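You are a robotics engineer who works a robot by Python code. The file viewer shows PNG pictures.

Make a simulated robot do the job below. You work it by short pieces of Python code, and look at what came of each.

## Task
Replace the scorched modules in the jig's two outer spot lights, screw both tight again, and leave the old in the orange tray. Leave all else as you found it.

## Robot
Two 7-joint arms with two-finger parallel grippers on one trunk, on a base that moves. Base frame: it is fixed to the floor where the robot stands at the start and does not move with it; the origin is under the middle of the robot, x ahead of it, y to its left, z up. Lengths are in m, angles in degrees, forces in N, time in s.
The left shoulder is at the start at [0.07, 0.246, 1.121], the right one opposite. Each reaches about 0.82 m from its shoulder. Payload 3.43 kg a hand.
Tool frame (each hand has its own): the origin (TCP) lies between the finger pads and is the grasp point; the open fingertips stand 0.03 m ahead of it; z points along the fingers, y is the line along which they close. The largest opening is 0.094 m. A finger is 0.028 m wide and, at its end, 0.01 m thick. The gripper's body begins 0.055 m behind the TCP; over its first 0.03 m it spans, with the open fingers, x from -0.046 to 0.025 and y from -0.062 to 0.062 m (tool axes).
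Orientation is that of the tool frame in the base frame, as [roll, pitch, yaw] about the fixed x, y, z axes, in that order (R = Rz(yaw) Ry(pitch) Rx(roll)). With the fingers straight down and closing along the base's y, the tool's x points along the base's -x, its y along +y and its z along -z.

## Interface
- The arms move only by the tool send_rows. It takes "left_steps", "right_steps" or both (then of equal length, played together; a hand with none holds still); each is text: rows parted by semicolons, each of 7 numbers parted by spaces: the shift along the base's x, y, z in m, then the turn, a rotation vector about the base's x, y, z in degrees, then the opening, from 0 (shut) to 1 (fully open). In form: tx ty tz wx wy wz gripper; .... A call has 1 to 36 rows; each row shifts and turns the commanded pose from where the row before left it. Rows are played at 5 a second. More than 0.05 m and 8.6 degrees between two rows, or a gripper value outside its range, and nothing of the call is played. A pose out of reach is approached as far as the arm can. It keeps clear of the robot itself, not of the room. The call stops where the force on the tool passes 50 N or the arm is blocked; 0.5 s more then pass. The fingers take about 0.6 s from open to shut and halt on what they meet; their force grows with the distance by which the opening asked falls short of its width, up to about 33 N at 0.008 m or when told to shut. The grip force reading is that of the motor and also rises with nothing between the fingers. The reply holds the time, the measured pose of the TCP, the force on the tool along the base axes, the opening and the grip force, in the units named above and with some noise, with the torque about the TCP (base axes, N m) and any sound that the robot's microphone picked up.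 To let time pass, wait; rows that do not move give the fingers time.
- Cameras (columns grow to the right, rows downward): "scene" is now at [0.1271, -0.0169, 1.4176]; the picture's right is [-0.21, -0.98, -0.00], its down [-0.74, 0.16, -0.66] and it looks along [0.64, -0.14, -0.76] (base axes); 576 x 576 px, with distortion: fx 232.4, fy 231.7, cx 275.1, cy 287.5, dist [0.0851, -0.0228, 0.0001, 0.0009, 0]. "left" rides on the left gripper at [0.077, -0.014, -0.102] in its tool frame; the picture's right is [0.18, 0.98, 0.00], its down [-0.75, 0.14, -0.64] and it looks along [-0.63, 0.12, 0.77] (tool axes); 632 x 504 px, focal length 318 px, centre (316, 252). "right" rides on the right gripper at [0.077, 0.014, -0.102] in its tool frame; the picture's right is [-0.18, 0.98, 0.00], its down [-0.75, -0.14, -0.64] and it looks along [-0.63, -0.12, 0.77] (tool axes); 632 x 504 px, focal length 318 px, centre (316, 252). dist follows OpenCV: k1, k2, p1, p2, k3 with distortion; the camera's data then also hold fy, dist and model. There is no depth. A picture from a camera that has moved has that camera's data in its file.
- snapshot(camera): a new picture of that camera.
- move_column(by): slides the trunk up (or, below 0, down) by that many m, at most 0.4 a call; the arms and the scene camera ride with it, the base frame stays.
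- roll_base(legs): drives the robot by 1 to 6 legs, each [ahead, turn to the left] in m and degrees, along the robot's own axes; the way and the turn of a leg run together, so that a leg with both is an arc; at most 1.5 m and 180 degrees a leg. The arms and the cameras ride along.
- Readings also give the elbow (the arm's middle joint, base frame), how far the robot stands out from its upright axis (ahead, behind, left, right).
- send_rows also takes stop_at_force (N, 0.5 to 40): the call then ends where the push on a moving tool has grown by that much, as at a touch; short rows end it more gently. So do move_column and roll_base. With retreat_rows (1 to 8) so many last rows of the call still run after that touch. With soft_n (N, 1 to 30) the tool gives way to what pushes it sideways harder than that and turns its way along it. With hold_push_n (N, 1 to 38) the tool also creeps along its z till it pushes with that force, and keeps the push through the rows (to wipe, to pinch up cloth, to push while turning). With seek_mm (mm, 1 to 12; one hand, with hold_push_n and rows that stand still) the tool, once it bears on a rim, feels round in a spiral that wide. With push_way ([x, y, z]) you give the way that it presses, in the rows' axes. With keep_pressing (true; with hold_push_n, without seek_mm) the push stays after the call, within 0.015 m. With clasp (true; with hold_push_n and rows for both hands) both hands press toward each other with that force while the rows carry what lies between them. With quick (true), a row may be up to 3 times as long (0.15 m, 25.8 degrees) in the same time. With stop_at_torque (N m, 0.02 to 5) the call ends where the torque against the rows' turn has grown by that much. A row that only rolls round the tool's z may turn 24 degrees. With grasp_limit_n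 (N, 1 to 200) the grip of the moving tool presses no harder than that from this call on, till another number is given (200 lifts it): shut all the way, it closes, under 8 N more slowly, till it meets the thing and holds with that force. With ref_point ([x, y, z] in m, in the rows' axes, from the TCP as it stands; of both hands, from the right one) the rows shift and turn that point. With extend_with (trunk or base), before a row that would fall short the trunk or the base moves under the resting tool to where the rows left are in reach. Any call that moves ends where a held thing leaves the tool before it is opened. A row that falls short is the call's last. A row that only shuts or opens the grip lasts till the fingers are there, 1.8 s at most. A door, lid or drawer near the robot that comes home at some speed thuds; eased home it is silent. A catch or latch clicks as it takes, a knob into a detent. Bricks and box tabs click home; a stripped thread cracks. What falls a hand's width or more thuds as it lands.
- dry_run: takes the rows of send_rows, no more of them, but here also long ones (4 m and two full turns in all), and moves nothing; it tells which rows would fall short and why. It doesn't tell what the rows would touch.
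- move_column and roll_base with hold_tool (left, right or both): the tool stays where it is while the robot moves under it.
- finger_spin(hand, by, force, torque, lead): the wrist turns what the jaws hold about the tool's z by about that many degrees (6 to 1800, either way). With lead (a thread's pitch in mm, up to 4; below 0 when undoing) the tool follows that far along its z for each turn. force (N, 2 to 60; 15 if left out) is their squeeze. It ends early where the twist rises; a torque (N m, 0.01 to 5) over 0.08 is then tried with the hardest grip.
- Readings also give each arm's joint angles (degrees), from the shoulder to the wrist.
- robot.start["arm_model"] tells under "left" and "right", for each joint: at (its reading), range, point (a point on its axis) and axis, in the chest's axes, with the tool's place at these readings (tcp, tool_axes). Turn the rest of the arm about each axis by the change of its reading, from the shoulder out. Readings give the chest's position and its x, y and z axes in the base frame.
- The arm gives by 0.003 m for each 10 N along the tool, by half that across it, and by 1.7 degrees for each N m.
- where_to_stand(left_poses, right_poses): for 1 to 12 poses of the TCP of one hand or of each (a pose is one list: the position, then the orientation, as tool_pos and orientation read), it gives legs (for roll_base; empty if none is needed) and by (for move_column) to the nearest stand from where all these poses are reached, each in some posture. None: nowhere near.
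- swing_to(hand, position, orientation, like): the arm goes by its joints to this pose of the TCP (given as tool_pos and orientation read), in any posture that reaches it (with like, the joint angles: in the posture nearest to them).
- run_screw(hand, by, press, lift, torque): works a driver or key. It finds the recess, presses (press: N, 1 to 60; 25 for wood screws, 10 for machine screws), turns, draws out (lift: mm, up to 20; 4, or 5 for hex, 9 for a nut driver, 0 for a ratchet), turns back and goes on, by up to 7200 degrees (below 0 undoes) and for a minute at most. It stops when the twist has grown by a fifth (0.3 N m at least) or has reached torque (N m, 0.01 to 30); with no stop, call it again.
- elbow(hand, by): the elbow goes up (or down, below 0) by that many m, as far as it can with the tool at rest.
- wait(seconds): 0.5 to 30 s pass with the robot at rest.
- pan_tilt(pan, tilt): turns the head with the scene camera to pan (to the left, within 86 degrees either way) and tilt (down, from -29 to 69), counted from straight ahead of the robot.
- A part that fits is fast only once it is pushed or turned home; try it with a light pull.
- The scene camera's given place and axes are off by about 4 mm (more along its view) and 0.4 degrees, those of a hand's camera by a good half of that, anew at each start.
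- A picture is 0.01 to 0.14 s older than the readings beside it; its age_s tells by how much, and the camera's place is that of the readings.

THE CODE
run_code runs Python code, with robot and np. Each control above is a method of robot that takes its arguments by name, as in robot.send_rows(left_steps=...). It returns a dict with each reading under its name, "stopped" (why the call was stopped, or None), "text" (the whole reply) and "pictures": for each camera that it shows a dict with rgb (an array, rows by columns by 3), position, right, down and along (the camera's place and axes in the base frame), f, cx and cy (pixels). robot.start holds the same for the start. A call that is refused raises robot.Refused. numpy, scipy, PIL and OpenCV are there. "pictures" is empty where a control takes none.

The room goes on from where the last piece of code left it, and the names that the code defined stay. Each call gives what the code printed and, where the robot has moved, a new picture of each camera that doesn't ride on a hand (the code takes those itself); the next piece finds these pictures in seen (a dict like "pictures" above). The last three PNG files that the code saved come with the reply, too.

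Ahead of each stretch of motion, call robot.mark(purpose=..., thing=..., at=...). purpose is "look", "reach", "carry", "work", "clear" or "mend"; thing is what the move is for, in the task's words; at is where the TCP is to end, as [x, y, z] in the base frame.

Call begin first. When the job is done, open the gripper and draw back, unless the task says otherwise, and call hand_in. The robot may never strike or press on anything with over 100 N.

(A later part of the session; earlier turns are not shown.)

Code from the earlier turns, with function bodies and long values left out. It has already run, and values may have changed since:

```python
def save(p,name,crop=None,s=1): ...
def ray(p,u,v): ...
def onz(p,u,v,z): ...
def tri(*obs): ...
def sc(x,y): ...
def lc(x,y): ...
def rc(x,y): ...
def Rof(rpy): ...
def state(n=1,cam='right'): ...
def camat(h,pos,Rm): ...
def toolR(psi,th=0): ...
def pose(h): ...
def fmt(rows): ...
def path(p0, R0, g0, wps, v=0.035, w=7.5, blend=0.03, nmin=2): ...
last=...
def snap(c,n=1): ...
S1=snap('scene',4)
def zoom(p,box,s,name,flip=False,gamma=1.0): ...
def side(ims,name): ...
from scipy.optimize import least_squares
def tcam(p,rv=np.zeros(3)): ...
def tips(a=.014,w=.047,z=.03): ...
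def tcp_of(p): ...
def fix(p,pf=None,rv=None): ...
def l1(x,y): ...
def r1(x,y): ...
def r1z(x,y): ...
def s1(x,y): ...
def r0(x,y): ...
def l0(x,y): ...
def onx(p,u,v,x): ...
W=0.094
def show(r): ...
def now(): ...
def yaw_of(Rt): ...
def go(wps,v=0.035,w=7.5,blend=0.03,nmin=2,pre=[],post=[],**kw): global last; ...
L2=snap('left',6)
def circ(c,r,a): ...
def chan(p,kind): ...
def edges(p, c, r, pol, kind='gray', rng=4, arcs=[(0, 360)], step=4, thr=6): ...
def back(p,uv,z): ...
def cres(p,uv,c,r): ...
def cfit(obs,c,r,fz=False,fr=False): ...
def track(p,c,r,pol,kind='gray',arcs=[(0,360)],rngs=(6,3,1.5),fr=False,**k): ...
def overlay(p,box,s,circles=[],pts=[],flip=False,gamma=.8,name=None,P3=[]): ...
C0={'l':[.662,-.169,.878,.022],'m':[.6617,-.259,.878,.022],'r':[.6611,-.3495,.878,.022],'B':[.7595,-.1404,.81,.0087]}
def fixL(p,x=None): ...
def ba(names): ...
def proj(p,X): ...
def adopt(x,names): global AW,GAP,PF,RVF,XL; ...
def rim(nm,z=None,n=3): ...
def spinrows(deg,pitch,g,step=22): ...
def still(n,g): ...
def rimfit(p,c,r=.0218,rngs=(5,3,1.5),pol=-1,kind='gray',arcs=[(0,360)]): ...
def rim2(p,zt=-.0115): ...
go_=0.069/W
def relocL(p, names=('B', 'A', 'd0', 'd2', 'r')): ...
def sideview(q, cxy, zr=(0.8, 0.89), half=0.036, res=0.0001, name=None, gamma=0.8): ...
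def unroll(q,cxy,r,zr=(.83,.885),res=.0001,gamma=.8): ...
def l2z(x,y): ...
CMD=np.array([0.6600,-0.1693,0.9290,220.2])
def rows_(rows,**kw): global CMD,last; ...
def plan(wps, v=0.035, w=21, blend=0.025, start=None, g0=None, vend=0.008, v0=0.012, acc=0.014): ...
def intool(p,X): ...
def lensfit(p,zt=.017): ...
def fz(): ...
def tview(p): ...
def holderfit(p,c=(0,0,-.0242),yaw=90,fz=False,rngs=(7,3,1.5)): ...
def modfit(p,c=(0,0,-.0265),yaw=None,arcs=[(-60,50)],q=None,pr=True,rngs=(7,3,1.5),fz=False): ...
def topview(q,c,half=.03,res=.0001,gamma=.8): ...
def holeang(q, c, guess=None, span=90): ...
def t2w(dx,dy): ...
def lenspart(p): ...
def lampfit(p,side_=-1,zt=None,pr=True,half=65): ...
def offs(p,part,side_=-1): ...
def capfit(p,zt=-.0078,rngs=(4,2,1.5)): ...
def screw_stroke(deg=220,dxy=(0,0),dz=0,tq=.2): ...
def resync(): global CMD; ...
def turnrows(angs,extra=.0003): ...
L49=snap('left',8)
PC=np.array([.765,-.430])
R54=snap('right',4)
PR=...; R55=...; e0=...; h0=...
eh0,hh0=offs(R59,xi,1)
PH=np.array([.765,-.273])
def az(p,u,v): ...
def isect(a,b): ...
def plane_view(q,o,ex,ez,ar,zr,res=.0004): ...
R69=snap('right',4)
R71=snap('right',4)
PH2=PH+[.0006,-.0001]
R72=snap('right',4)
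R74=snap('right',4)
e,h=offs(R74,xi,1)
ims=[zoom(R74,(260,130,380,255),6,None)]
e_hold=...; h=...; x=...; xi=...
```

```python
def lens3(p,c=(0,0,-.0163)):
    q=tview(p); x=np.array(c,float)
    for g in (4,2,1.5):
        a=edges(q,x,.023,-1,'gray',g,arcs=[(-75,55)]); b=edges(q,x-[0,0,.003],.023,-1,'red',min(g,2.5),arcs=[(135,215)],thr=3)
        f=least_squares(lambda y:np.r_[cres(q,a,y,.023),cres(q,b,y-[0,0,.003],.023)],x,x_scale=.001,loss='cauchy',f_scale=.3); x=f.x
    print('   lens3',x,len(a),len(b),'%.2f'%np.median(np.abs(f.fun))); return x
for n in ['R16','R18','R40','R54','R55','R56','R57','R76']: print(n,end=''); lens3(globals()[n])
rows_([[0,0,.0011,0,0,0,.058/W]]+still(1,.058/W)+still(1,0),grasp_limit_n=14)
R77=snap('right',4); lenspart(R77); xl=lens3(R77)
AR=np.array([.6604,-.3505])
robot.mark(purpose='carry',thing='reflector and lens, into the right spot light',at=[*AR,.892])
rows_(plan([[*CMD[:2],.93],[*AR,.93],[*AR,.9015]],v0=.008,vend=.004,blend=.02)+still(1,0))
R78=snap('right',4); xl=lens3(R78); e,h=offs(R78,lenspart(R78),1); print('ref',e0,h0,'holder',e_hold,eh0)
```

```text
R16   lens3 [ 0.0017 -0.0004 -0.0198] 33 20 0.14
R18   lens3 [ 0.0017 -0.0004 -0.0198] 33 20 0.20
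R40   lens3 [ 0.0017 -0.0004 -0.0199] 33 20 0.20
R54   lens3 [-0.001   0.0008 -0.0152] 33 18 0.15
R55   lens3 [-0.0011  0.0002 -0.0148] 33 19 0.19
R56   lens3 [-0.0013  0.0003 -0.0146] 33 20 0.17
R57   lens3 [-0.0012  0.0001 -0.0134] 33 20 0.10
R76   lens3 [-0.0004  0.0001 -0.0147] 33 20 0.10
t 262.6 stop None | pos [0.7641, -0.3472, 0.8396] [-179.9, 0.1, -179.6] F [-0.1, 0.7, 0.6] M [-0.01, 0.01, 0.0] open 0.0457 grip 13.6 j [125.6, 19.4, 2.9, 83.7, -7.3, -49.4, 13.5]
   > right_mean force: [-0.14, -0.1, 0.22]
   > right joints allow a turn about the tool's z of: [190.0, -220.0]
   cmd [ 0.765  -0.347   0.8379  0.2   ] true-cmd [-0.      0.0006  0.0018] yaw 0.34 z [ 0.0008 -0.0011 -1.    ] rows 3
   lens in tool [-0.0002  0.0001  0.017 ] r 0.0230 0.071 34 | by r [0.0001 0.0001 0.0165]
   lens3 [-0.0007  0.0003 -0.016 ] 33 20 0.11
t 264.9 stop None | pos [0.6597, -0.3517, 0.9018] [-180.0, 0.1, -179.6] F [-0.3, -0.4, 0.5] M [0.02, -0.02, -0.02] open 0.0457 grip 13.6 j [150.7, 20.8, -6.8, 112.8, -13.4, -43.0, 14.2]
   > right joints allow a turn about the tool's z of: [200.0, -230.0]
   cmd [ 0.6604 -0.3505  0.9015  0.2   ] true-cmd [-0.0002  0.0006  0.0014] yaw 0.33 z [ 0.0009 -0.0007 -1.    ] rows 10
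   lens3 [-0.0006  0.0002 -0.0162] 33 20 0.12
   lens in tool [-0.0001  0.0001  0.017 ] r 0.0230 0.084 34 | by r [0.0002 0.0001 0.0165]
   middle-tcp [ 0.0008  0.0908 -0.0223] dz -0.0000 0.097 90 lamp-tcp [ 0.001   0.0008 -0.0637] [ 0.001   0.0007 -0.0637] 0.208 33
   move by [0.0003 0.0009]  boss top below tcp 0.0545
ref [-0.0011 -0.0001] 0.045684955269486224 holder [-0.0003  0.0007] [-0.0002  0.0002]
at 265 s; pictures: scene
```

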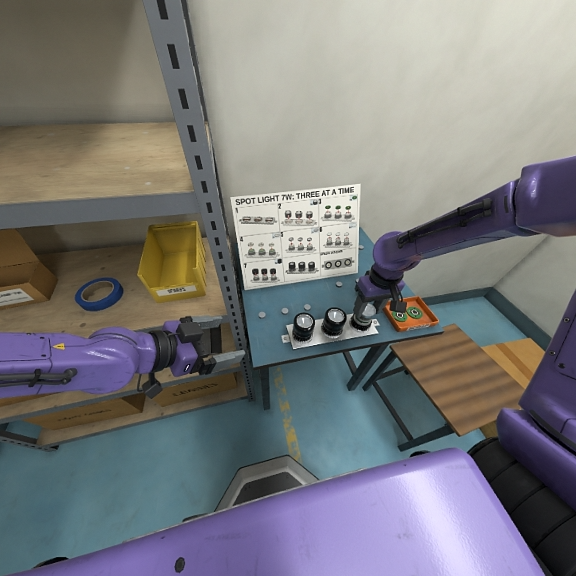

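```python
def reflfit(p,z=-.017):
    q=tview(p); uv,x,m,n=track(q,[0,0,z-.003],.023,-1,'red',arcs=[(135,215)],rngs=(2.5,1.5),fr=True,thr=3); print('   reflector',x,m,n); return np.array([x[0],.0001,-.038])
reflfit(R55,-.0167); pr=reflfit(R78)
rows_([[.0007,.0002,-.0004,0,0,0,0]]+still(1,0))
R79=snap('right',4); e,h=offs(R79,pr,1); e=e-e_hold; print(e)
if np.hypot(*e)<.0008:
    d=h-.046+.0008
    rows_([[*(e*.6),-.001,0,0,0,0]]+[[0,0,-(d-.001)/5,0,0,0,0]]*5+still(3,0),stop_at_force=6)
    R80=snap('right',4); lenspart(R80); e,h=offs(R80,reflfit(R80),1); L80=snap('left',6)
    side([zoom(R55,(250,110,390,265),4,None),zoom(R80,(250,110,390,265),4,None),zoom(L80,(205,95,260,185),7,None,True,.7)],'r.png')
```

```text
reflector [-0.0002  0.0004 -0.0197  0.023 ] 0.145 17
   reflector [-0.0002  0.0002 -0.02    0.023 ] 0.247 20
t 265.5 stop None | pos [0.6599, -0.3504, 0.9022] [-179.9, 0.1, -179.6] F [0.3, 0.8, -0.4] M [0.01, 0.02, 0.0] open 0.0457 grip 13.0 j [150.6, 20.7, -6.7, 112.7, -13.4, -43.0, 14.3]
   > right joints allow a turn about the tool's z of: [200.0, -230.0]
   cmd [ 0.6611 -0.3503  0.9011  0.2   ] true-cmd [-0.0016  0.0019  0.0003] yaw 0.34 z [ 0.0006 -0.0005 -1.    ] rows 2
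   middle-tcp [ 0.0002  0.09   -0.022 ] dz -0.0011 0.099 90 lamp-tcp [ 0.0004  0.     -0.0634] [ 0.0001  0.0001 -0.0623] 0.362 33
   move by [0.     0.0002]  boss top below tcp 0.0542
[ 0.0003 -0.0005]
t 267.4 stop None | pos [0.6608, -0.35, 0.8957] [-179.9, 0.1, -179.5] F [0.0, -0.2, 2.0] M [0.04, 0.04, 0.01] open 0.0457 grip 13.2 j [149.2, 20.7, -6.5, 112.3, -13.7, -41.9, 14.0]
   > right_mean force: [0.09, 0.01, 2.04]
   > right joints allow a turn about the tool's z of: [210.0, -230.0]
   cmd [ 0.6613 -0.3506  0.8921  0.2   ] true-cmd [-0.0009  0.0014  0.0022] yaw 0.45 z [ 0.0007 -0.0017 -1.    ] rows 9
   lens in tool [-0.0001  0.0001  0.017 ] r 0.0230 0.099 34 | by r [0.0001 0.0001 0.0166]
   reflector [-0.0002  0.0002 -0.02    0.023 ] 0.154 19
   middle-tcp [-0.0011  0.0902 -0.0147] dz -0.0011 0.106 90 lamp-tcp [-0.0008  0.0001 -0.0561] [-0.0011  0.0002 -0.0551] 0.197 33
   move by [-0.0012  0.0003]  boss top below tcp 0.0469
at 267 s; pictures: scene, r.png
```

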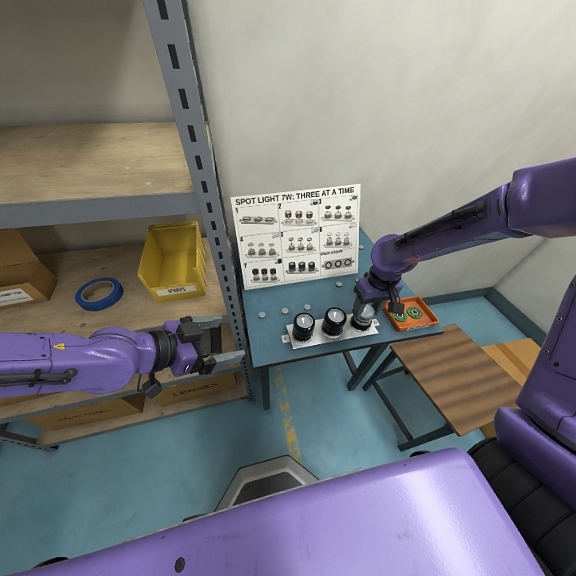

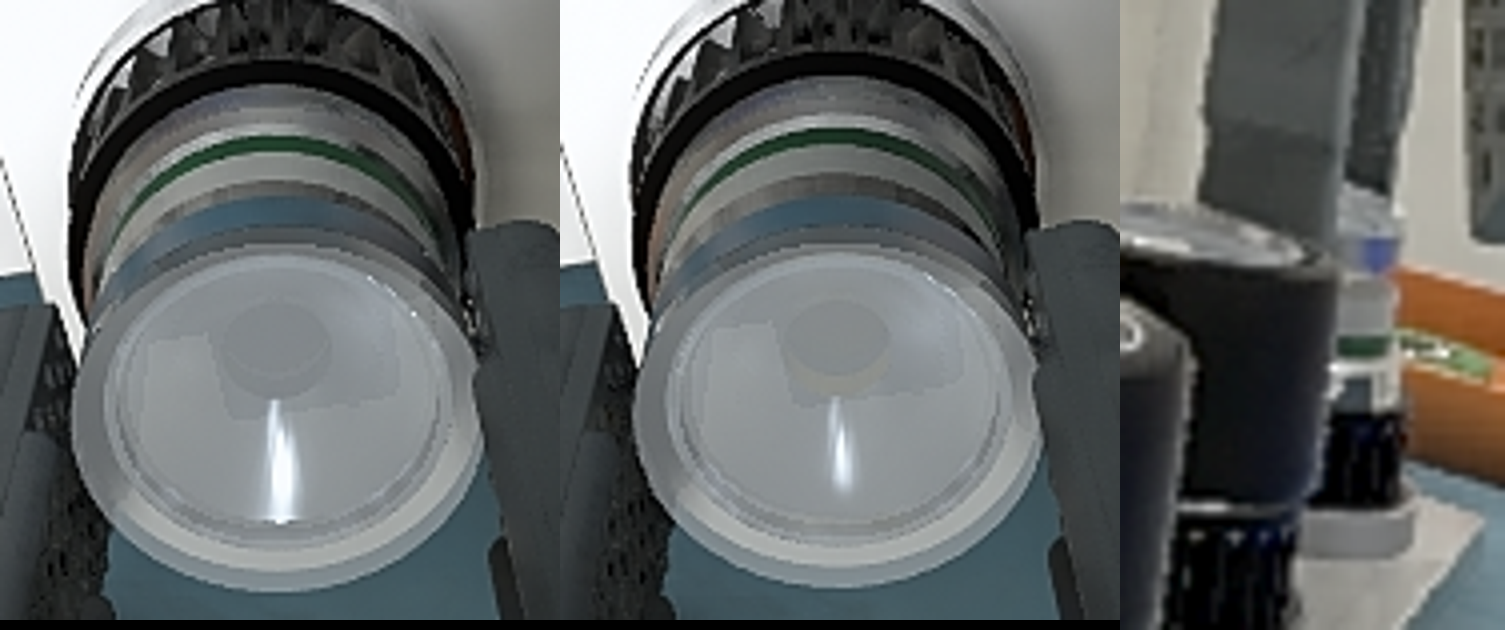

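```python
robot.mark(purpose='clear',thing='reflector and lens in the right spot light',at=CMD[:3].tolist())
rows_(still(1,.056/W))
R81=snap('right',4)
for p in (R54,R81):
    lenspart(p); xl=lens3(p); e,h=offs(p,xl,1); print('   lens top above boss %.4f'%(h+xl[2]))
ok=h+xl[2]<.0316
side([zoom(R54,(250,110,390,265),4,None),zoom(R81,(250,110,390,265),4,None)],'r.png')
if ok:
    PC2=PC+[.0012,-.0005]
    robot.mark(purpose='reach',thing='cap of the right spot light',at=[*PC2,.8305])
    rows_(plan([[*CMD[:2],.93,None,.06/W],[*PC2,.92,.2,.074/W],[*PC2,.8305]],v0=.008,vend=.004,blend=.025)+still(1,.074/W))
    R82=snap('right',4); d=capfit(R82,-.0078,(7,3,1.5))
```

```text
t 268.0 stop None | pos [0.6614, -0.3515, 0.894] [-179.9, 0.1, -179.5] F [-0.1, 0.0, 0.2] M [-0.01, -0.01, -0.04] open 0.0555 grip 0.2 j [149.0, 20.7, -6.5, 112.3, -13.8, -41.7, 14.0]
   > right_mean force: [-0.06, 0.35, 1.05]
   > right joints allow a turn about the tool's z of: [210.0, -230.0]
   cmd [ 0.6613 -0.3506  0.8921  0.2   ] true-cmd [0.0001 0.0001 0.0002] yaw 0.35 z [-0.0002 -0.0014 -1.    ] rows 1
   lens in tool [-0.0005  0.0005  0.017 ] r 0.0231 0.091 34 | by r [0.0001 0.0006 0.0161]
   lens3 [-0.001   0.0008 -0.0152] 33 18 0.15
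   middle-tcp [-0.0002  0.09   -0.0136] dz 0.0001 0.1 90 lamp-tcp [-0.0003 -0.0004 -0.055 ] [-0.0003 -0.0004 -0.0552] 0.112 33
   move by [ 0.0003 -0.001 ]  boss top below tcp 0.0458
   lens top above boss 0.0307
   lens in tool [-0.0011  0.      0.017 ] r 0.0232 0.103 34 | by r [-0.0001  0.0002  0.0155]
   lens3 [-0.0006  0.0004 -0.0149] 33 17 0.10
   middle-tcp [-0.0011  0.0903 -0.0132] dz -0.0015 0.106 90 lamp-tcp [-0.0009  0.0002 -0.0546] [-0.0014  0.0004 -0.0531] 0.284 33
   move by [-0.001   0.0002]  boss top below tcp 0.0454
   lens top above boss 0.0305
t 270.4 stop None | pos [0.766, -0.4298, 0.8313] [-180.0, 0.0, -179.5] F [0.2, -0.1, -0.2] M [0.0, -0.04, 0.03] open 0.0733 grip 0.0 j [122.4, 28.3, 1.2, 75.4, -7.8, -53.8, 5.6]
   > right joints allow a turn about the tool's z of: [200.0, -210.0]
   cmd [ 0.7662 -0.4305  0.8305  0.2   ] true-cmd [-0.0018  0.0011  0.0022] yaw 0.42 z [-0.0009  0.0002 -1.    ] rows 11
   cap rim in tool [-0.     -0.0006 -0.0078] 0.102 90
at 270 s; pictures: scene, r.png
```

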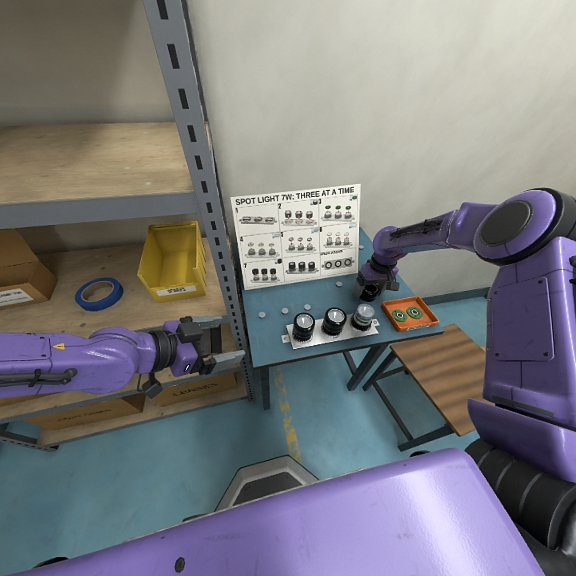

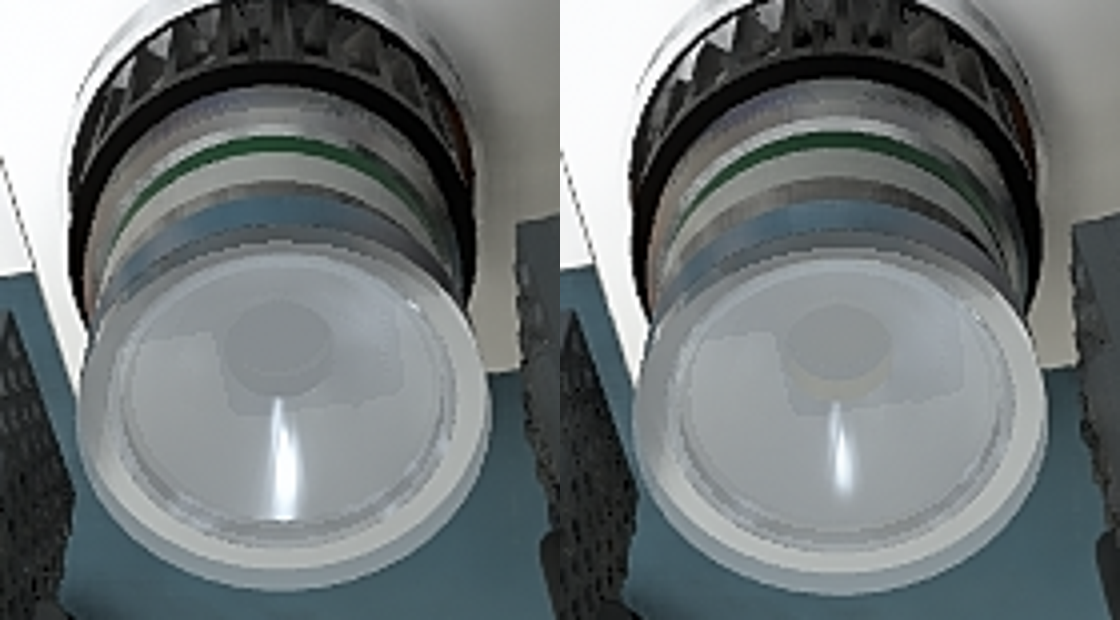

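```python
rows_(still(1,0),grasp_limit_n=200)
AR=np.array([.6602,-.3504])
robot.mark(purpose='carry',thing='cap, onto the right spot light',at=[*AR,.875])
rows_(plan([[*CMD[:2],.93,1],[*AR,.935,13],[*AR,.9115,14.2]],v0=.012,vend=.005,blend=.02)+still(1,0))
R83=snap('right',4); d=capfit(R83); e,h=offs(R83,[-d[0],d[1],-.032],1)
q,x,y,uv,uv2=lampfit.dbg
overlay(q,(220,60,632,320),2.5,circles=[x,y],pts=[uv,uv2],name='r.png')
```

```text
t 271.4 stop None | pos [0.7659, -0.4303, 0.831] [-180.0, 0.0, -179.5] F [0.1, -0.5, 0.2] M [0.0, 0.04, 0.0] open 0.0587 grip 33.0 j [122.4, 28.3, 1.1, 75.4, -7.8, -53.7, 5.6]
   > right_mean force: [0.06, 0.19, 0.02]
   > right joints allow a turn about the tool's z of: [200.0, -210.0]
   cmd [ 0.7662 -0.4305  0.8305  0.2   ] true-cmd [-0.002   0.0006  0.0019] yaw 0.43 z [-0.0006 -0.0004 -1.    ] rows 1
t 273.9 stop None | pos [0.6594, -0.351, 0.9117] [-180.0, -0.2, -165.5] F [-0.2, 0.5, -0.3] M [0.02, -0.01, 0.03] open 0.0585 grip 32.9 j [152.5, 24.2, -5.0, 112.9, -18.3, -46.5, 5.7]
   > right joints allow a turn about the tool's z of: [220.0, -220.0]
   cmd [ 0.6602 -0.3504  0.9115 14.2   ] true-cmd [-0.0013  0.0015  0.0011] yaw 14.34 z [-0.0024 -0.0038 -1.    ] rows 11
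   cap rim in tool [ 0.0002  0.0002 -0.0082] 0.101 90
   middle-tcp [ 0.0007  0.0901 -0.0332] dz -0.0012 0.097 90 lamp-tcp [ 0.001   0.0001 -0.0746] [ 0.0006  0.0001 -0.0734] 0.247 32
   move by [0.0007 0.0001]  boss top below tcp 0.0654
at 274 s; pictures: scene, r.png
```

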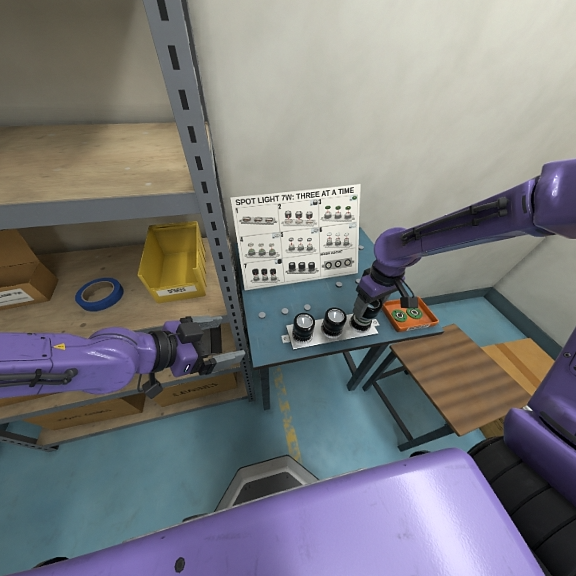

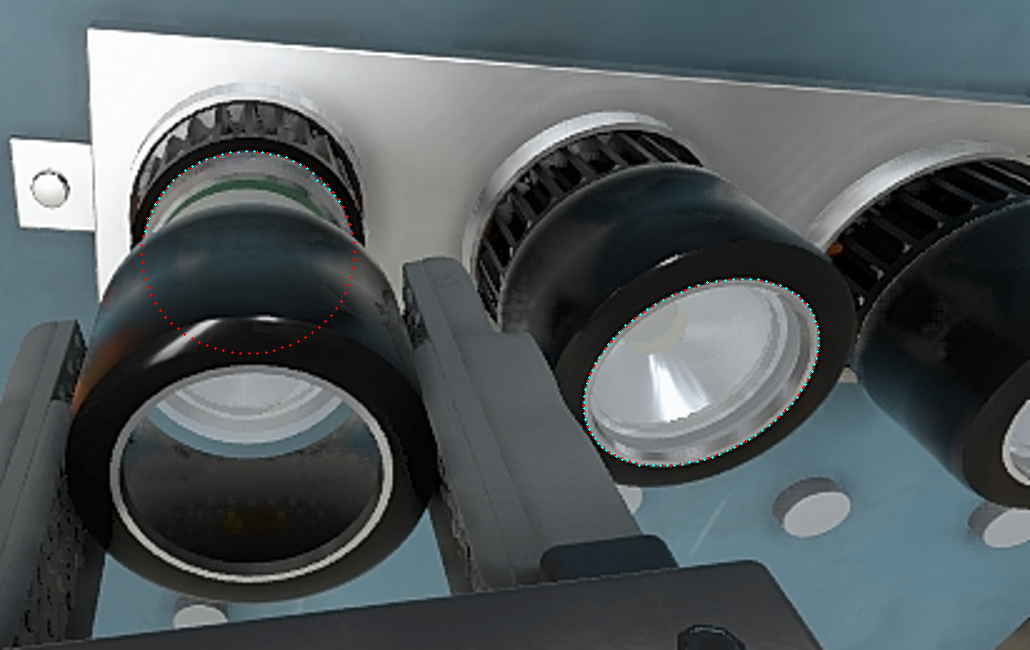

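```python
rows_([[.0008,.0001,-.002,0,0,0,0]]+[[0,0,-d,0,0,0,0] for d in (.004,.005,.005,.005,.005,.004,.003,.002,.0013)]+still(3,0),stop_at_force=7)
R84=snap('right',4); rim2(R84,-.0082); L84=snap('left',6)
side([zoom(R84,(220,90,420,320),3.5,None),zoom(L84,(205,95,260,185),8,None,True,.6)],'r.png')
```

```text
t 276.7 stop None | pos [0.66, -0.35, 0.8765] [-180.0, -0.2, -165.6] F [-0.3, 0.7, -0.3] M [0.0, 0.01, -0.01] open 0.0585 grip 33.0 j [146.8, 25.1, -4.1, 111.9, -22.1, -41.4, 6.2]
   > right_mean force: [-0.18, 0.09, -0.16]
   > right joints allow a turn about the tool's z of: [220.0, -220.0]
   cmd [ 0.661  -0.3503  0.8752 14.2   ] true-cmd [-0.0006 -0.0008  0.0023] yaw 14.33 z [-0.0022 -0.0037 -1.    ] rows 13
   rim in tool [ 0.0002  0.0002 -0.0082] 0.1 90 | minus middle [ 0.0004 -0.0896  0.0055] 0.093 73
at 277 s; pictures: scene, r.png
```

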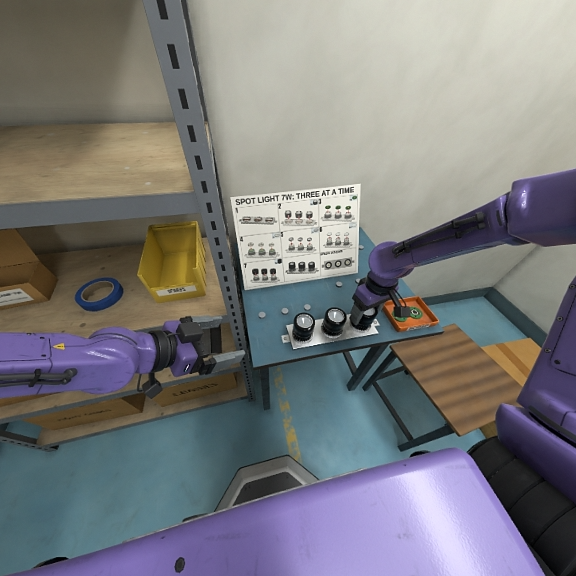

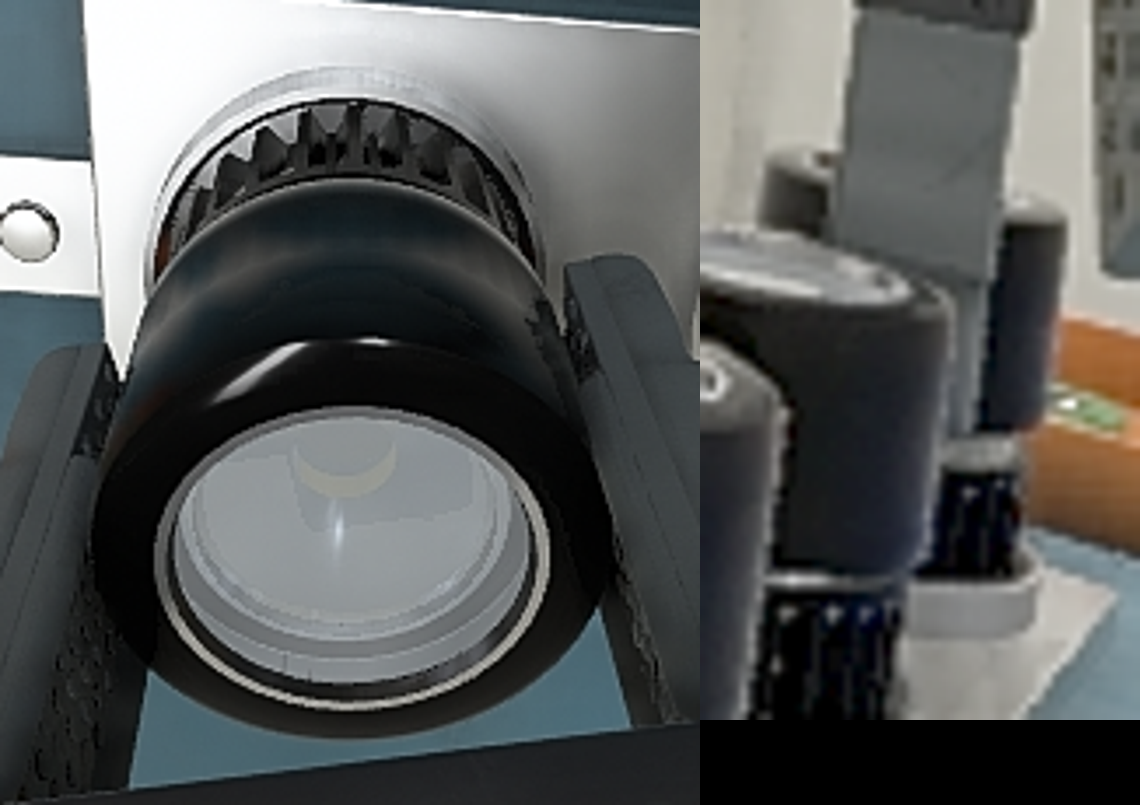

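```python
robot.mark(purpose='work',thing='cap of the right spot light',at=[*CMD[:2],.870])
rw=[[0,0,-.0014,0,0,0,0]]+still(1,0)+spinrows(-139.2,.0015,0,step=18)+still(2,0)
rw[3][0]=-.0004
t=robot.dry_run(right_steps=fmt(rw))['text'];print(t)
rows_(rw,stop_at_torque=.25); total=139.2
for i in range(2):
    if last['stopped'] or np.linalg.norm(last['right_ft_force'])>8: break
    a=[[-.0002 if i==0 else 0,0,-.0004 if i==0 else .0003,0,0,0,go_]]+spinrows(335,0,go_,step=23)+still(1,go_)+still(2,0)
    b=spinrows(-335,.0015+.0003*360/335,0,step=22)+still(1,0)
    t=robot.dry_run(right_steps=fmt((a+b)[:36]))['text']
    if not t.startswith('every'): print(t); break
    rows_(a); capfit(snap('right',3),-.0095)
    rows_(b,stop_at_torque=.2); total+=335
print(total)
L85=snap('left',6)
side([zoom(q,(205,95,260,185),8,None,True,.6) for q in (L49,L84,L85)],'r.png')
```

```text
every row is in reach
t 279.4 stop None | pos [0.6598, -0.3504, 0.8761] [180.0, 0.0, 55.4] F [-0.1, 2.8, 4.6] M [0.05, 0.07, 0.02] open 0.0585 grip 33.1 j [141.1, -2.0, -18.6, 111.9, 34.3, -38.9, 100.5]
   > right_mean force: [-0.21, 1.47, 4.43]
   > right joints allow a turn about the tool's z of: [80.0, -350.0]
   cmd [   0.6606   -0.3503    0.8732 -125.    ] true-cmd [-0.      0.0003  0.0039] yaw -124.63 z [ 0.0034  0.0024 -1.    ] rows 13
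t 284.9 stop None | pos [0.6602, -0.3501, 0.8747] [179.9, 0.1, 30.2] F [-0.5, 0.9, -0.6] M [0.02, 0.02, 0.01] open 0.0585 grip 32.8 j [137.0, 62.9, 24.8, 112.0, -57.7, -74.9, -154.4]
   > right_mean force: [-0.26, -0.02, 0.1]
   > right joints allow a turn about the tool's z of: [360.0, -20.0]
   cmd [  0.6604  -0.3503   0.8728 210.    ] true-cmd [-0.0007  0.0008  0.002 ] yaw -149.97 z [ 0.0049 -0.0009 -1.    ] rows 20
   cap rim in tool [ 0.0002  0.0003 -0.0101] 0.102 90
t 288.8 stop None | pos [0.6582, -0.3504, 0.8732] [179.8, 0.0, 54.8] F [-0.8, -0.4, 2.7] M [-0.06, 0.07, 0.02] open 0.0585 grip 32.9 j [140.9, -1.9, -18.4, 112.1, 34.0, -38.1, 101.0]
   > right joints allow a turn about the tool's z of: [80.0, -350.0]
   cmd [   0.6604   -0.3503    0.8711 -125.    ] true-cmd [-0.0017  0.0016  0.0027] yaw -125.24 z [ 0.0039 -0.0006 -1.    ] rows 18
t 293.7 stop None | pos [0.6599, -0.35, 0.8723] [-180.0, 0.4, 30.1] F [0.2, -0.3, 0.2] M [0.03, 0.01, 0.03] open 0.0588 grip 33.0 j [136.4, 62.8, 25.2, 111.7, -57.6, -75.0, -154.3]
   > right_mean force: [0.21, 0.15, 0.47]
   > right joints allow a turn about the tool's z of: [360.0, -20.0]
   cmd [  0.6604  -0.3503   0.8714 209.9999] true-cmd [-0.0009  0.0008  0.0022] yaw -150.02 z [-0.0015 -0.0022 -1.    ] rows 20
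   cap rim in tool [-0.0004  0.0003 -0.0104] 0.106 90
t 297.6 stop None | pos [0.6602, -0.3499, 0.8702] [-179.9, 0.1, 54.9] F [-0.6, 0.0, 1.2] M [-0.05, -0.02, 0.01] open 0.0588 grip 32.7 j [140.6, -1.3, -18.0, 111.8, 32.8, -37.9, 101.7]
   > right joints allow a turn about the tool's z of: [80.0, -350.0]
   cmd [   0.6604   -0.3503    0.8696 -125.0001] true-cmd [-0.0019  0.0006  0.0018] yaw -125.07 z [-0.0023 -0.0003 -1.    ] rows 18
809.2
at 298 s; pictures: scene, r.png
```

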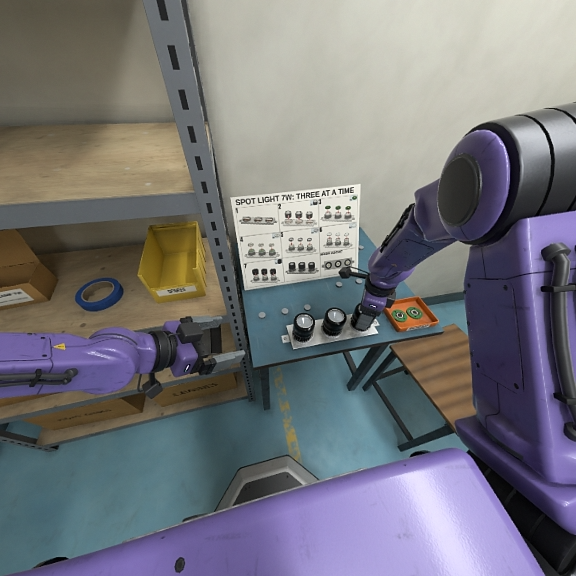

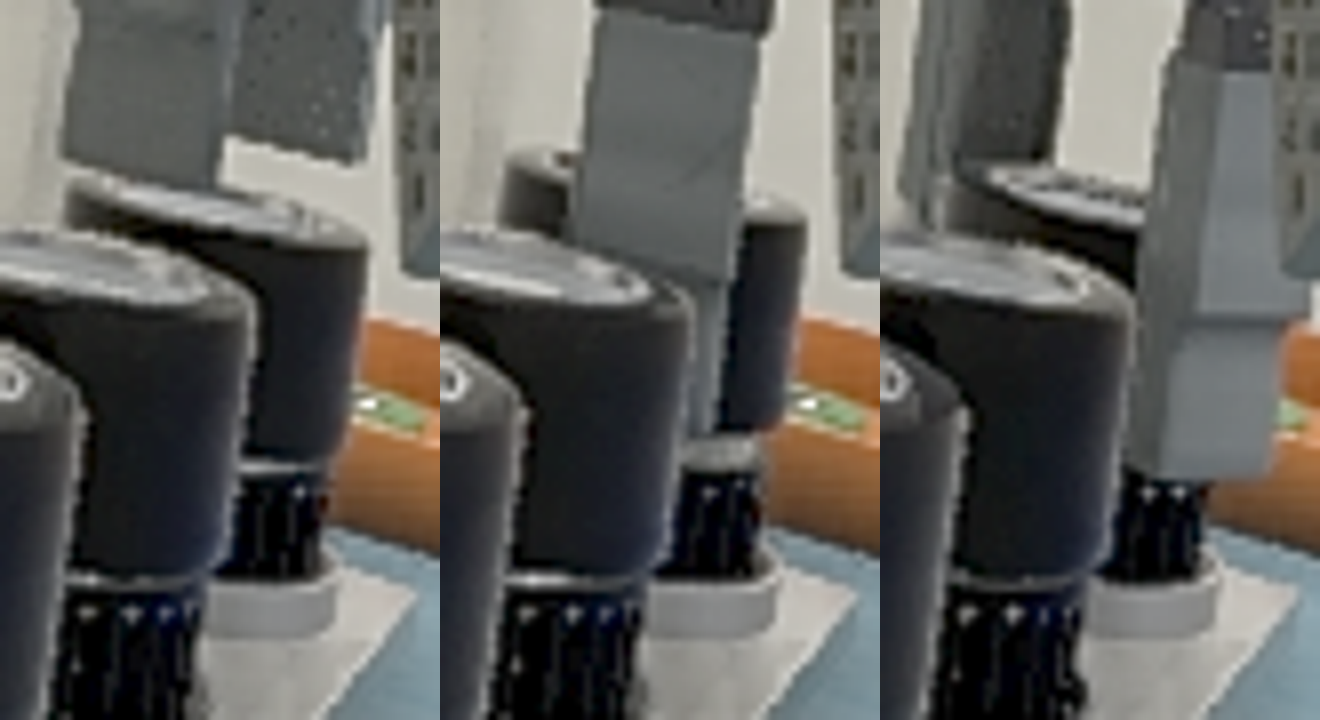

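```python
rows_([[0,0,.0006,0,0,0,go_]]+spinrows(335,0,go_,step=23)+still(1,go_)+still(2,0))
rows_(turnrows([11]+[22]*7+[18,15,12,10,8,7]+[6]*14)+still(1,0),stop_at_torque=.22)
t,Rt=now(); CMD[3]=yaw_of(Rt) if last['stopped'] else CMD[3]; print('turned',809.2+210-CMD[3])
```

```text
t 302.7 stop None | pos [0.6606, -0.3502, 0.87] [180.0, 0.1, 30.1] F [0.0, -0.6, 0.4] M [0.02, -0.03, 0.03] open 0.0583 grip 33.0 j [135.8, 62.9, 25.4, 111.6, -58.0, -74.7, -154.4]
   > right_mean force: [-0.48, 0.0, 0.08]
   > right joints allow a turn about the tool's z of: [360.0, -20.0]
   cmd [  0.6604  -0.3503   0.8702 209.9999] true-cmd [-0.0007  0.0002  0.002 ] yaw -150.03 z [-0.0006 -0.0015 -1.    ] rows 20
t 307.3 stop stopped in row 20 (right hand): the torque grew by the amount asked; the commanded pose is now the measured one | pos [0.6592, -0.3507, 0.8694] [180.0, 0.0, 125.0] F [0.0, 0.2, 0.1] M [0.04, 0.0, -0.01] open 0.0583 grip 32.6 j [143.9, 12.1, -10.7, 111.9, 2.4, -35.4, 54.1]
   > right joints allow a turn about the tool's z of: [150.0, -280.0]
   > stopped in row 20 (right hand): the torque grew by the amount asked; the commanded pose is now the measured one
   cmd [   0.6604   -0.3503    0.8686 -109.0001] true-cmd [-0.0005  0.0004  0.0016] yaw -55.06 z [-0.0012  0.0002 -1.    ] rows 29
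turned 1074.2645829549488
at 307 s; pictures: scene
```

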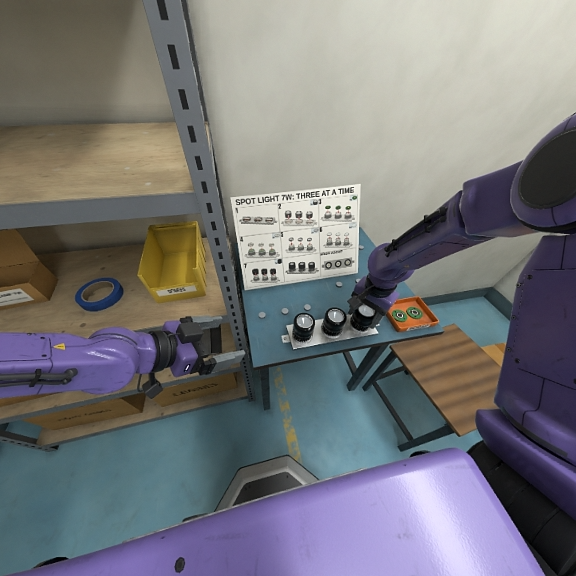

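```python
rows_([[0,0,-.00005,0,0,-2.8,0]]*3)
for i in range(8):
    if abs(last['right_moment'][2])>.55: break
    rows_([[0,0,0,0,0,-1.3,0]])
```

```text
t 308.3 stop None | pos [0.6587, -0.3505, 0.8694] [-180.0, 0.0, 117.2] F [-1.3, -0.2, 0.4] M [-0.01, 0.0, 0.29] open 0.0583 grip 33.1 j [143.6, 10.6, -11.5, 111.9, 5.9, -35.3, 59.1]
   > right joints allow a turn about the tool's z of: [150.0, -290.0]
   cmd [  0.6604  -0.3503   0.8685 -63.4646] true-cmd [-0.0015  0.0006  0.0021] yaw -62.93 z [-0.0013  0.0008 -1.    ] rows 3
t 309.0 stop None | pos [0.6587, -0.3505, 0.8694] [-179.9, 0.1, 115.7] F [-1.4, 0.5, -0.3] M [0.03, 0.01, 0.25] open 0.0583 grip 32.7 j [143.6, 10.3, -11.6, 111.9, 6.5, -35.3, 60.0]
   > right joints allow a turn about the tool's z of: [140.0, -290.0]
   cmd [  0.6604  -0.3503   0.8685 -64.7646] true-cmd [-0.0008  0.0009  0.0016] yaw -64.19 z [-0.0032  0.0004 -1.    ] rows 1
t 309.4 stop None | pos [0.6587, -0.3505, 0.8694] [-180.0, 0.1, 115.2] F [-0.7, 1.0, -0.3] M [-0.02, -0.03, 0.52] open 0.0583 grip 32.5 j [143.5, 10.2, -11.7, 111.9, 6.8, -35.3, 60.5]
   > right joints allow a turn about the tool's z of: [140.0, -300.0]
   cmd [  0.6604  -0.3503   0.8685 -66.0646] true-cmd [-0.0007  0.0009  0.0018] yaw -64.84 z [ 0.0006 -0.0005 -1.    ] rows 1
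t 309.9 stop None | pos [0.6588, -0.3506, 0.8694] [179.9, 0.0, 114.2] F [0.6, 0.1, 0.0] M [-0.01, 0.02, 0.8] open 0.0586 grip 33.1 j [143.5, 10.0, -11.8, 111.9, 7.2, -35.3, 61.1]
   > right joints allow a turn about the tool's z of: [140.0, -300.0]
   cmd [  0.6604  -0.3503   0.8685 -67.3646] true-cmd [-0.0014  0.0012  0.0028] yaw -65.82 z [-0.0014 -0.0006 -1.    ] rows 1
at 310 s; pictures: scene
```

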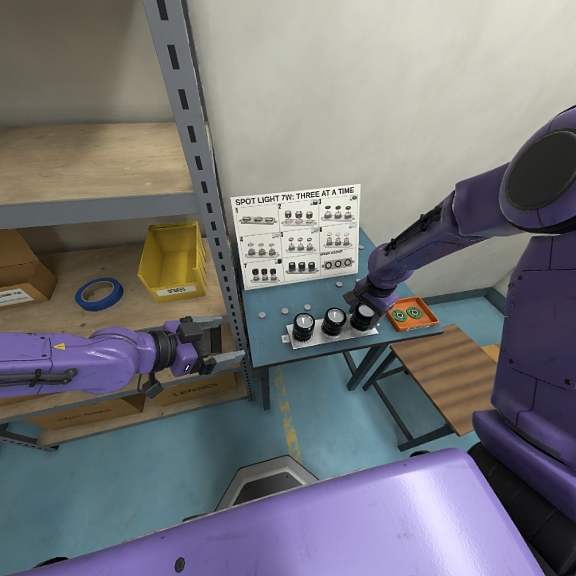

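```python
robot.mark(purpose='clear',thing='cap of the right spot light',at=[.61,-.30,1.03])
rows_(still(1,.072/W)+plan([[*CMD[:2],.94,None,.074/W],[.61,-.30,1.03,0,1.0]],g0=.072/W,v0=.01,blend=.02)+still(1,1.0))
R90=snap('right',6); L90=snap('left',6); S90=snap('scene',6)
for n,y in dict(l=-.169,m=-.259,r=-.349).items():
    uv,x,m,k=track(fix(R90),[.66,y,.8806],.0219,-1); print(n,x,m,k)
q=relocL(L90,('d0','d2','m'))
for n in 'lmr':
    uv,x,m,k=track(q,C0[n][:3],C0[n][3],-1,'red',rngs=(2,1.5,1.2),fr=True); print(n,'side px shift',proj(q,x[:3])-proj(q,C0[n][:3]))
save(R90,'r.png',(0,0,632,300),2.2)
side([zoom(L2,(195,40,350,180),4.5,None,True,.7),zoom(L90,(195,40,350,180),4.5,None,True,.7)],'l.png')
side([zoom(S1,(230,240,450,380),3.3,None),zoom(S90,(230,240,450,380),3.3,None)],'s.png')
```

```text
t 313.3 stop None | pos [0.61, -0.3006, 1.031] [-179.5, 0.3, 179.1] F [0.2, 0.9, -0.2] M [-0.01, 0.0, 0.02] open 0.0924 grip 0.0 j [169.7, -19.3, -18.2, 123.5, 43.6, -64.2, -13.1]
   > right joints allow a turn about the tool's z of: [0.0, -160.0]
   cmd [ 0.61 -0.3   1.03  0.  ] true-cmd [0.0006 0.002  0.001 ] yaw -0.83 z [ 0.0025 -0.0063 -1.    ] rows 15
l [ 0.6599 -0.1684  0.8806  0.0218] 0.105 90
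m [ 0.6599 -0.2589  0.8806  0.0219] 0.097 90
r [ 0.66   -0.3484  0.8806  0.022 ] 0.098 90
l side px shift [[ 0.3837 -0.0982]]
m side px shift [[-0.0426  0.0087]]
r side px shift [[ 0.2352 -0.1406]]
at 313 s; pictures: scene, r.png, l.png, s.png
```

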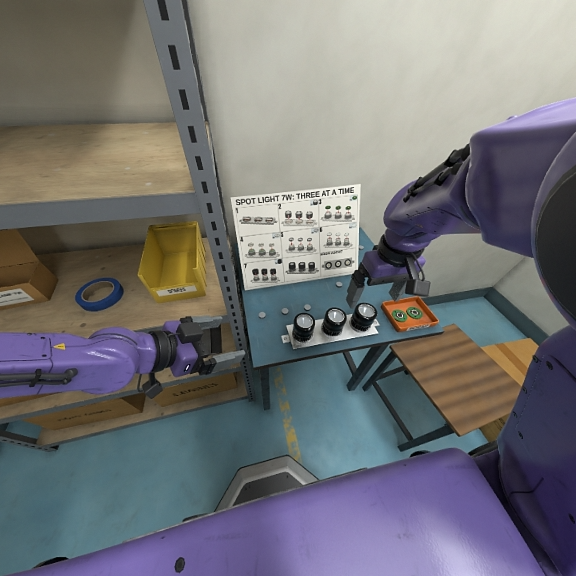

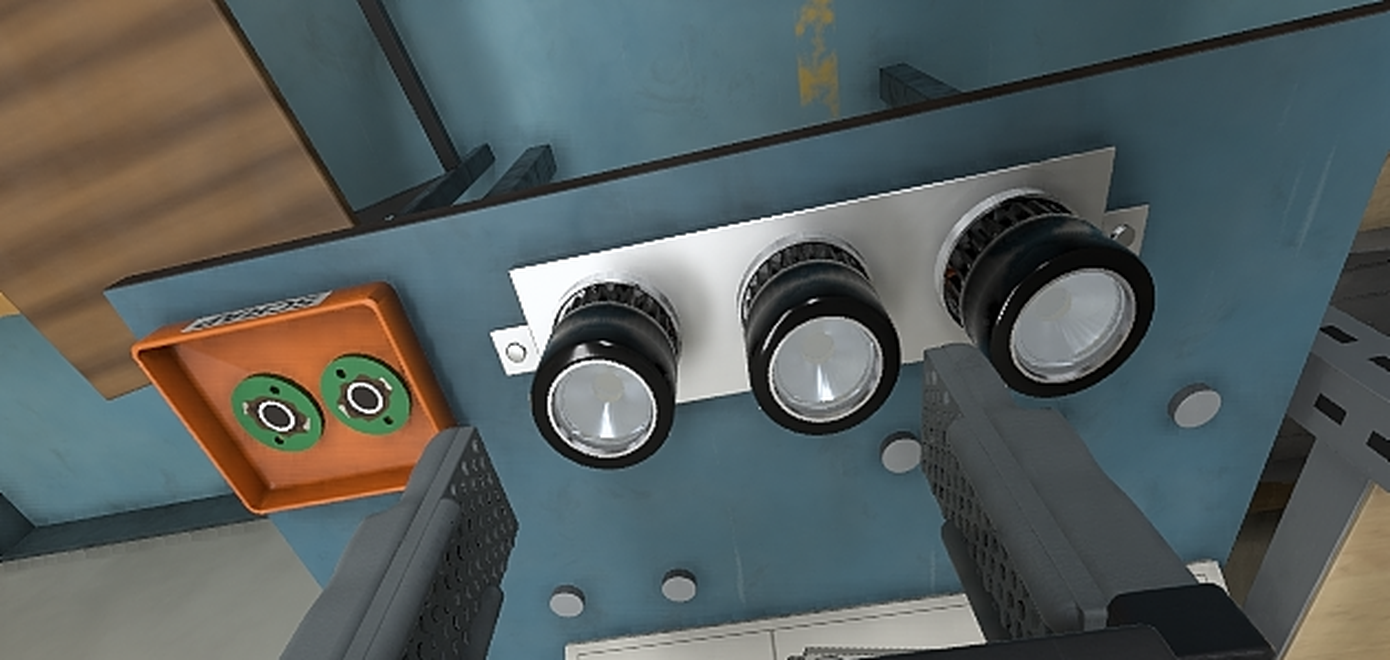

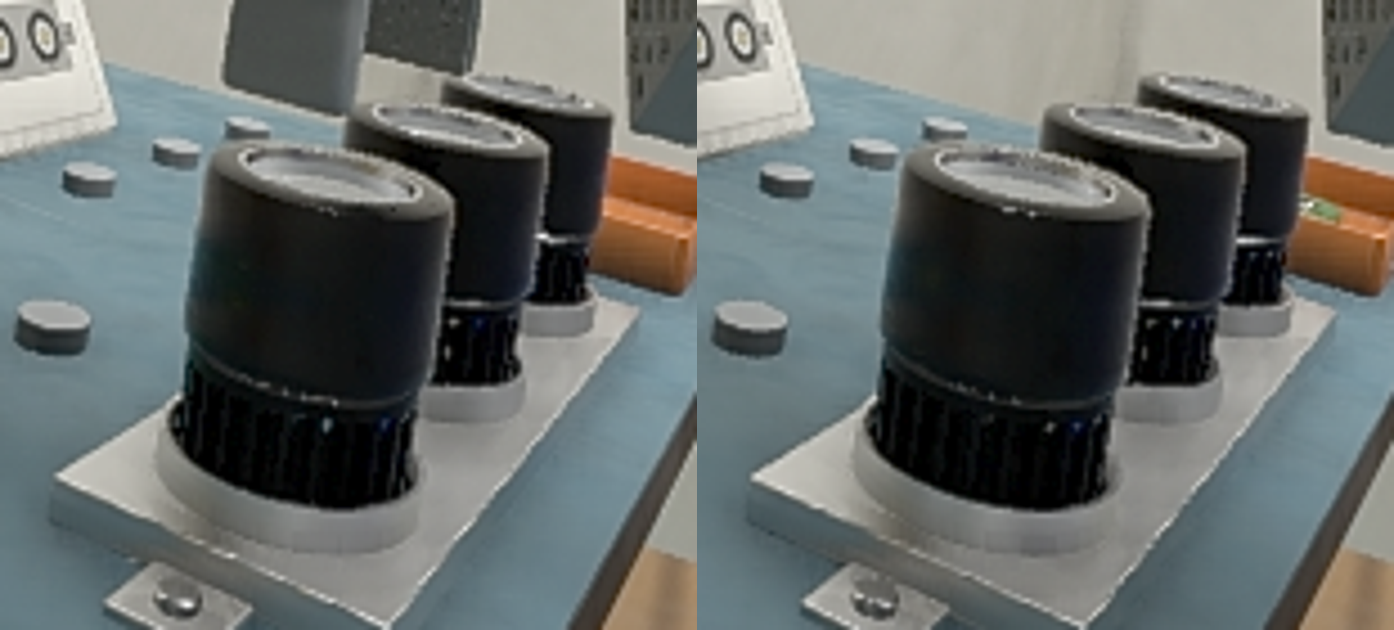

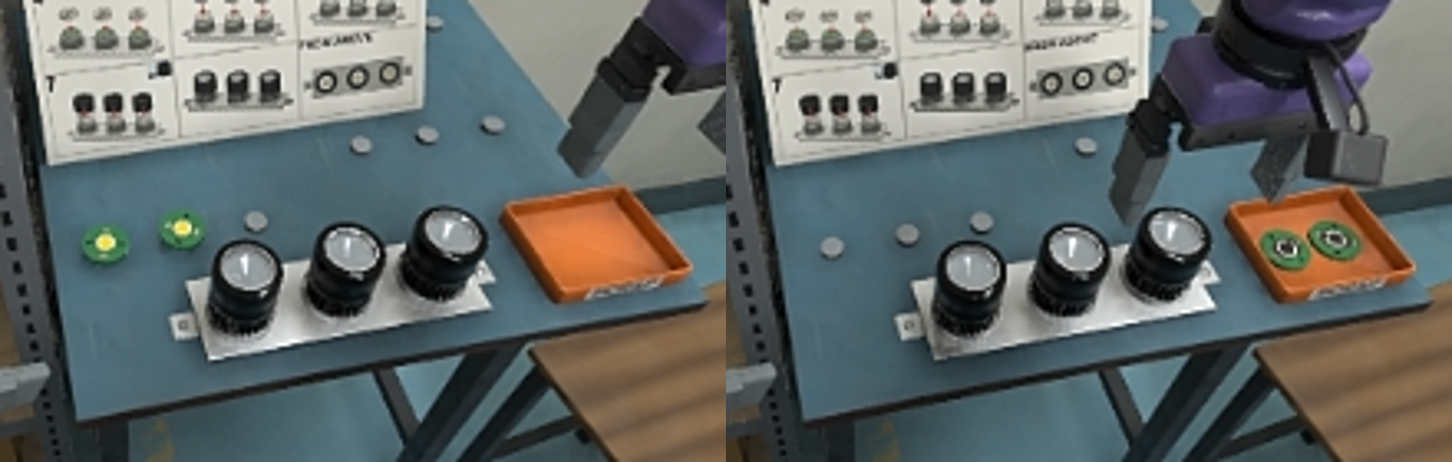

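Request:
hand_in()

```text
Handed in.
```

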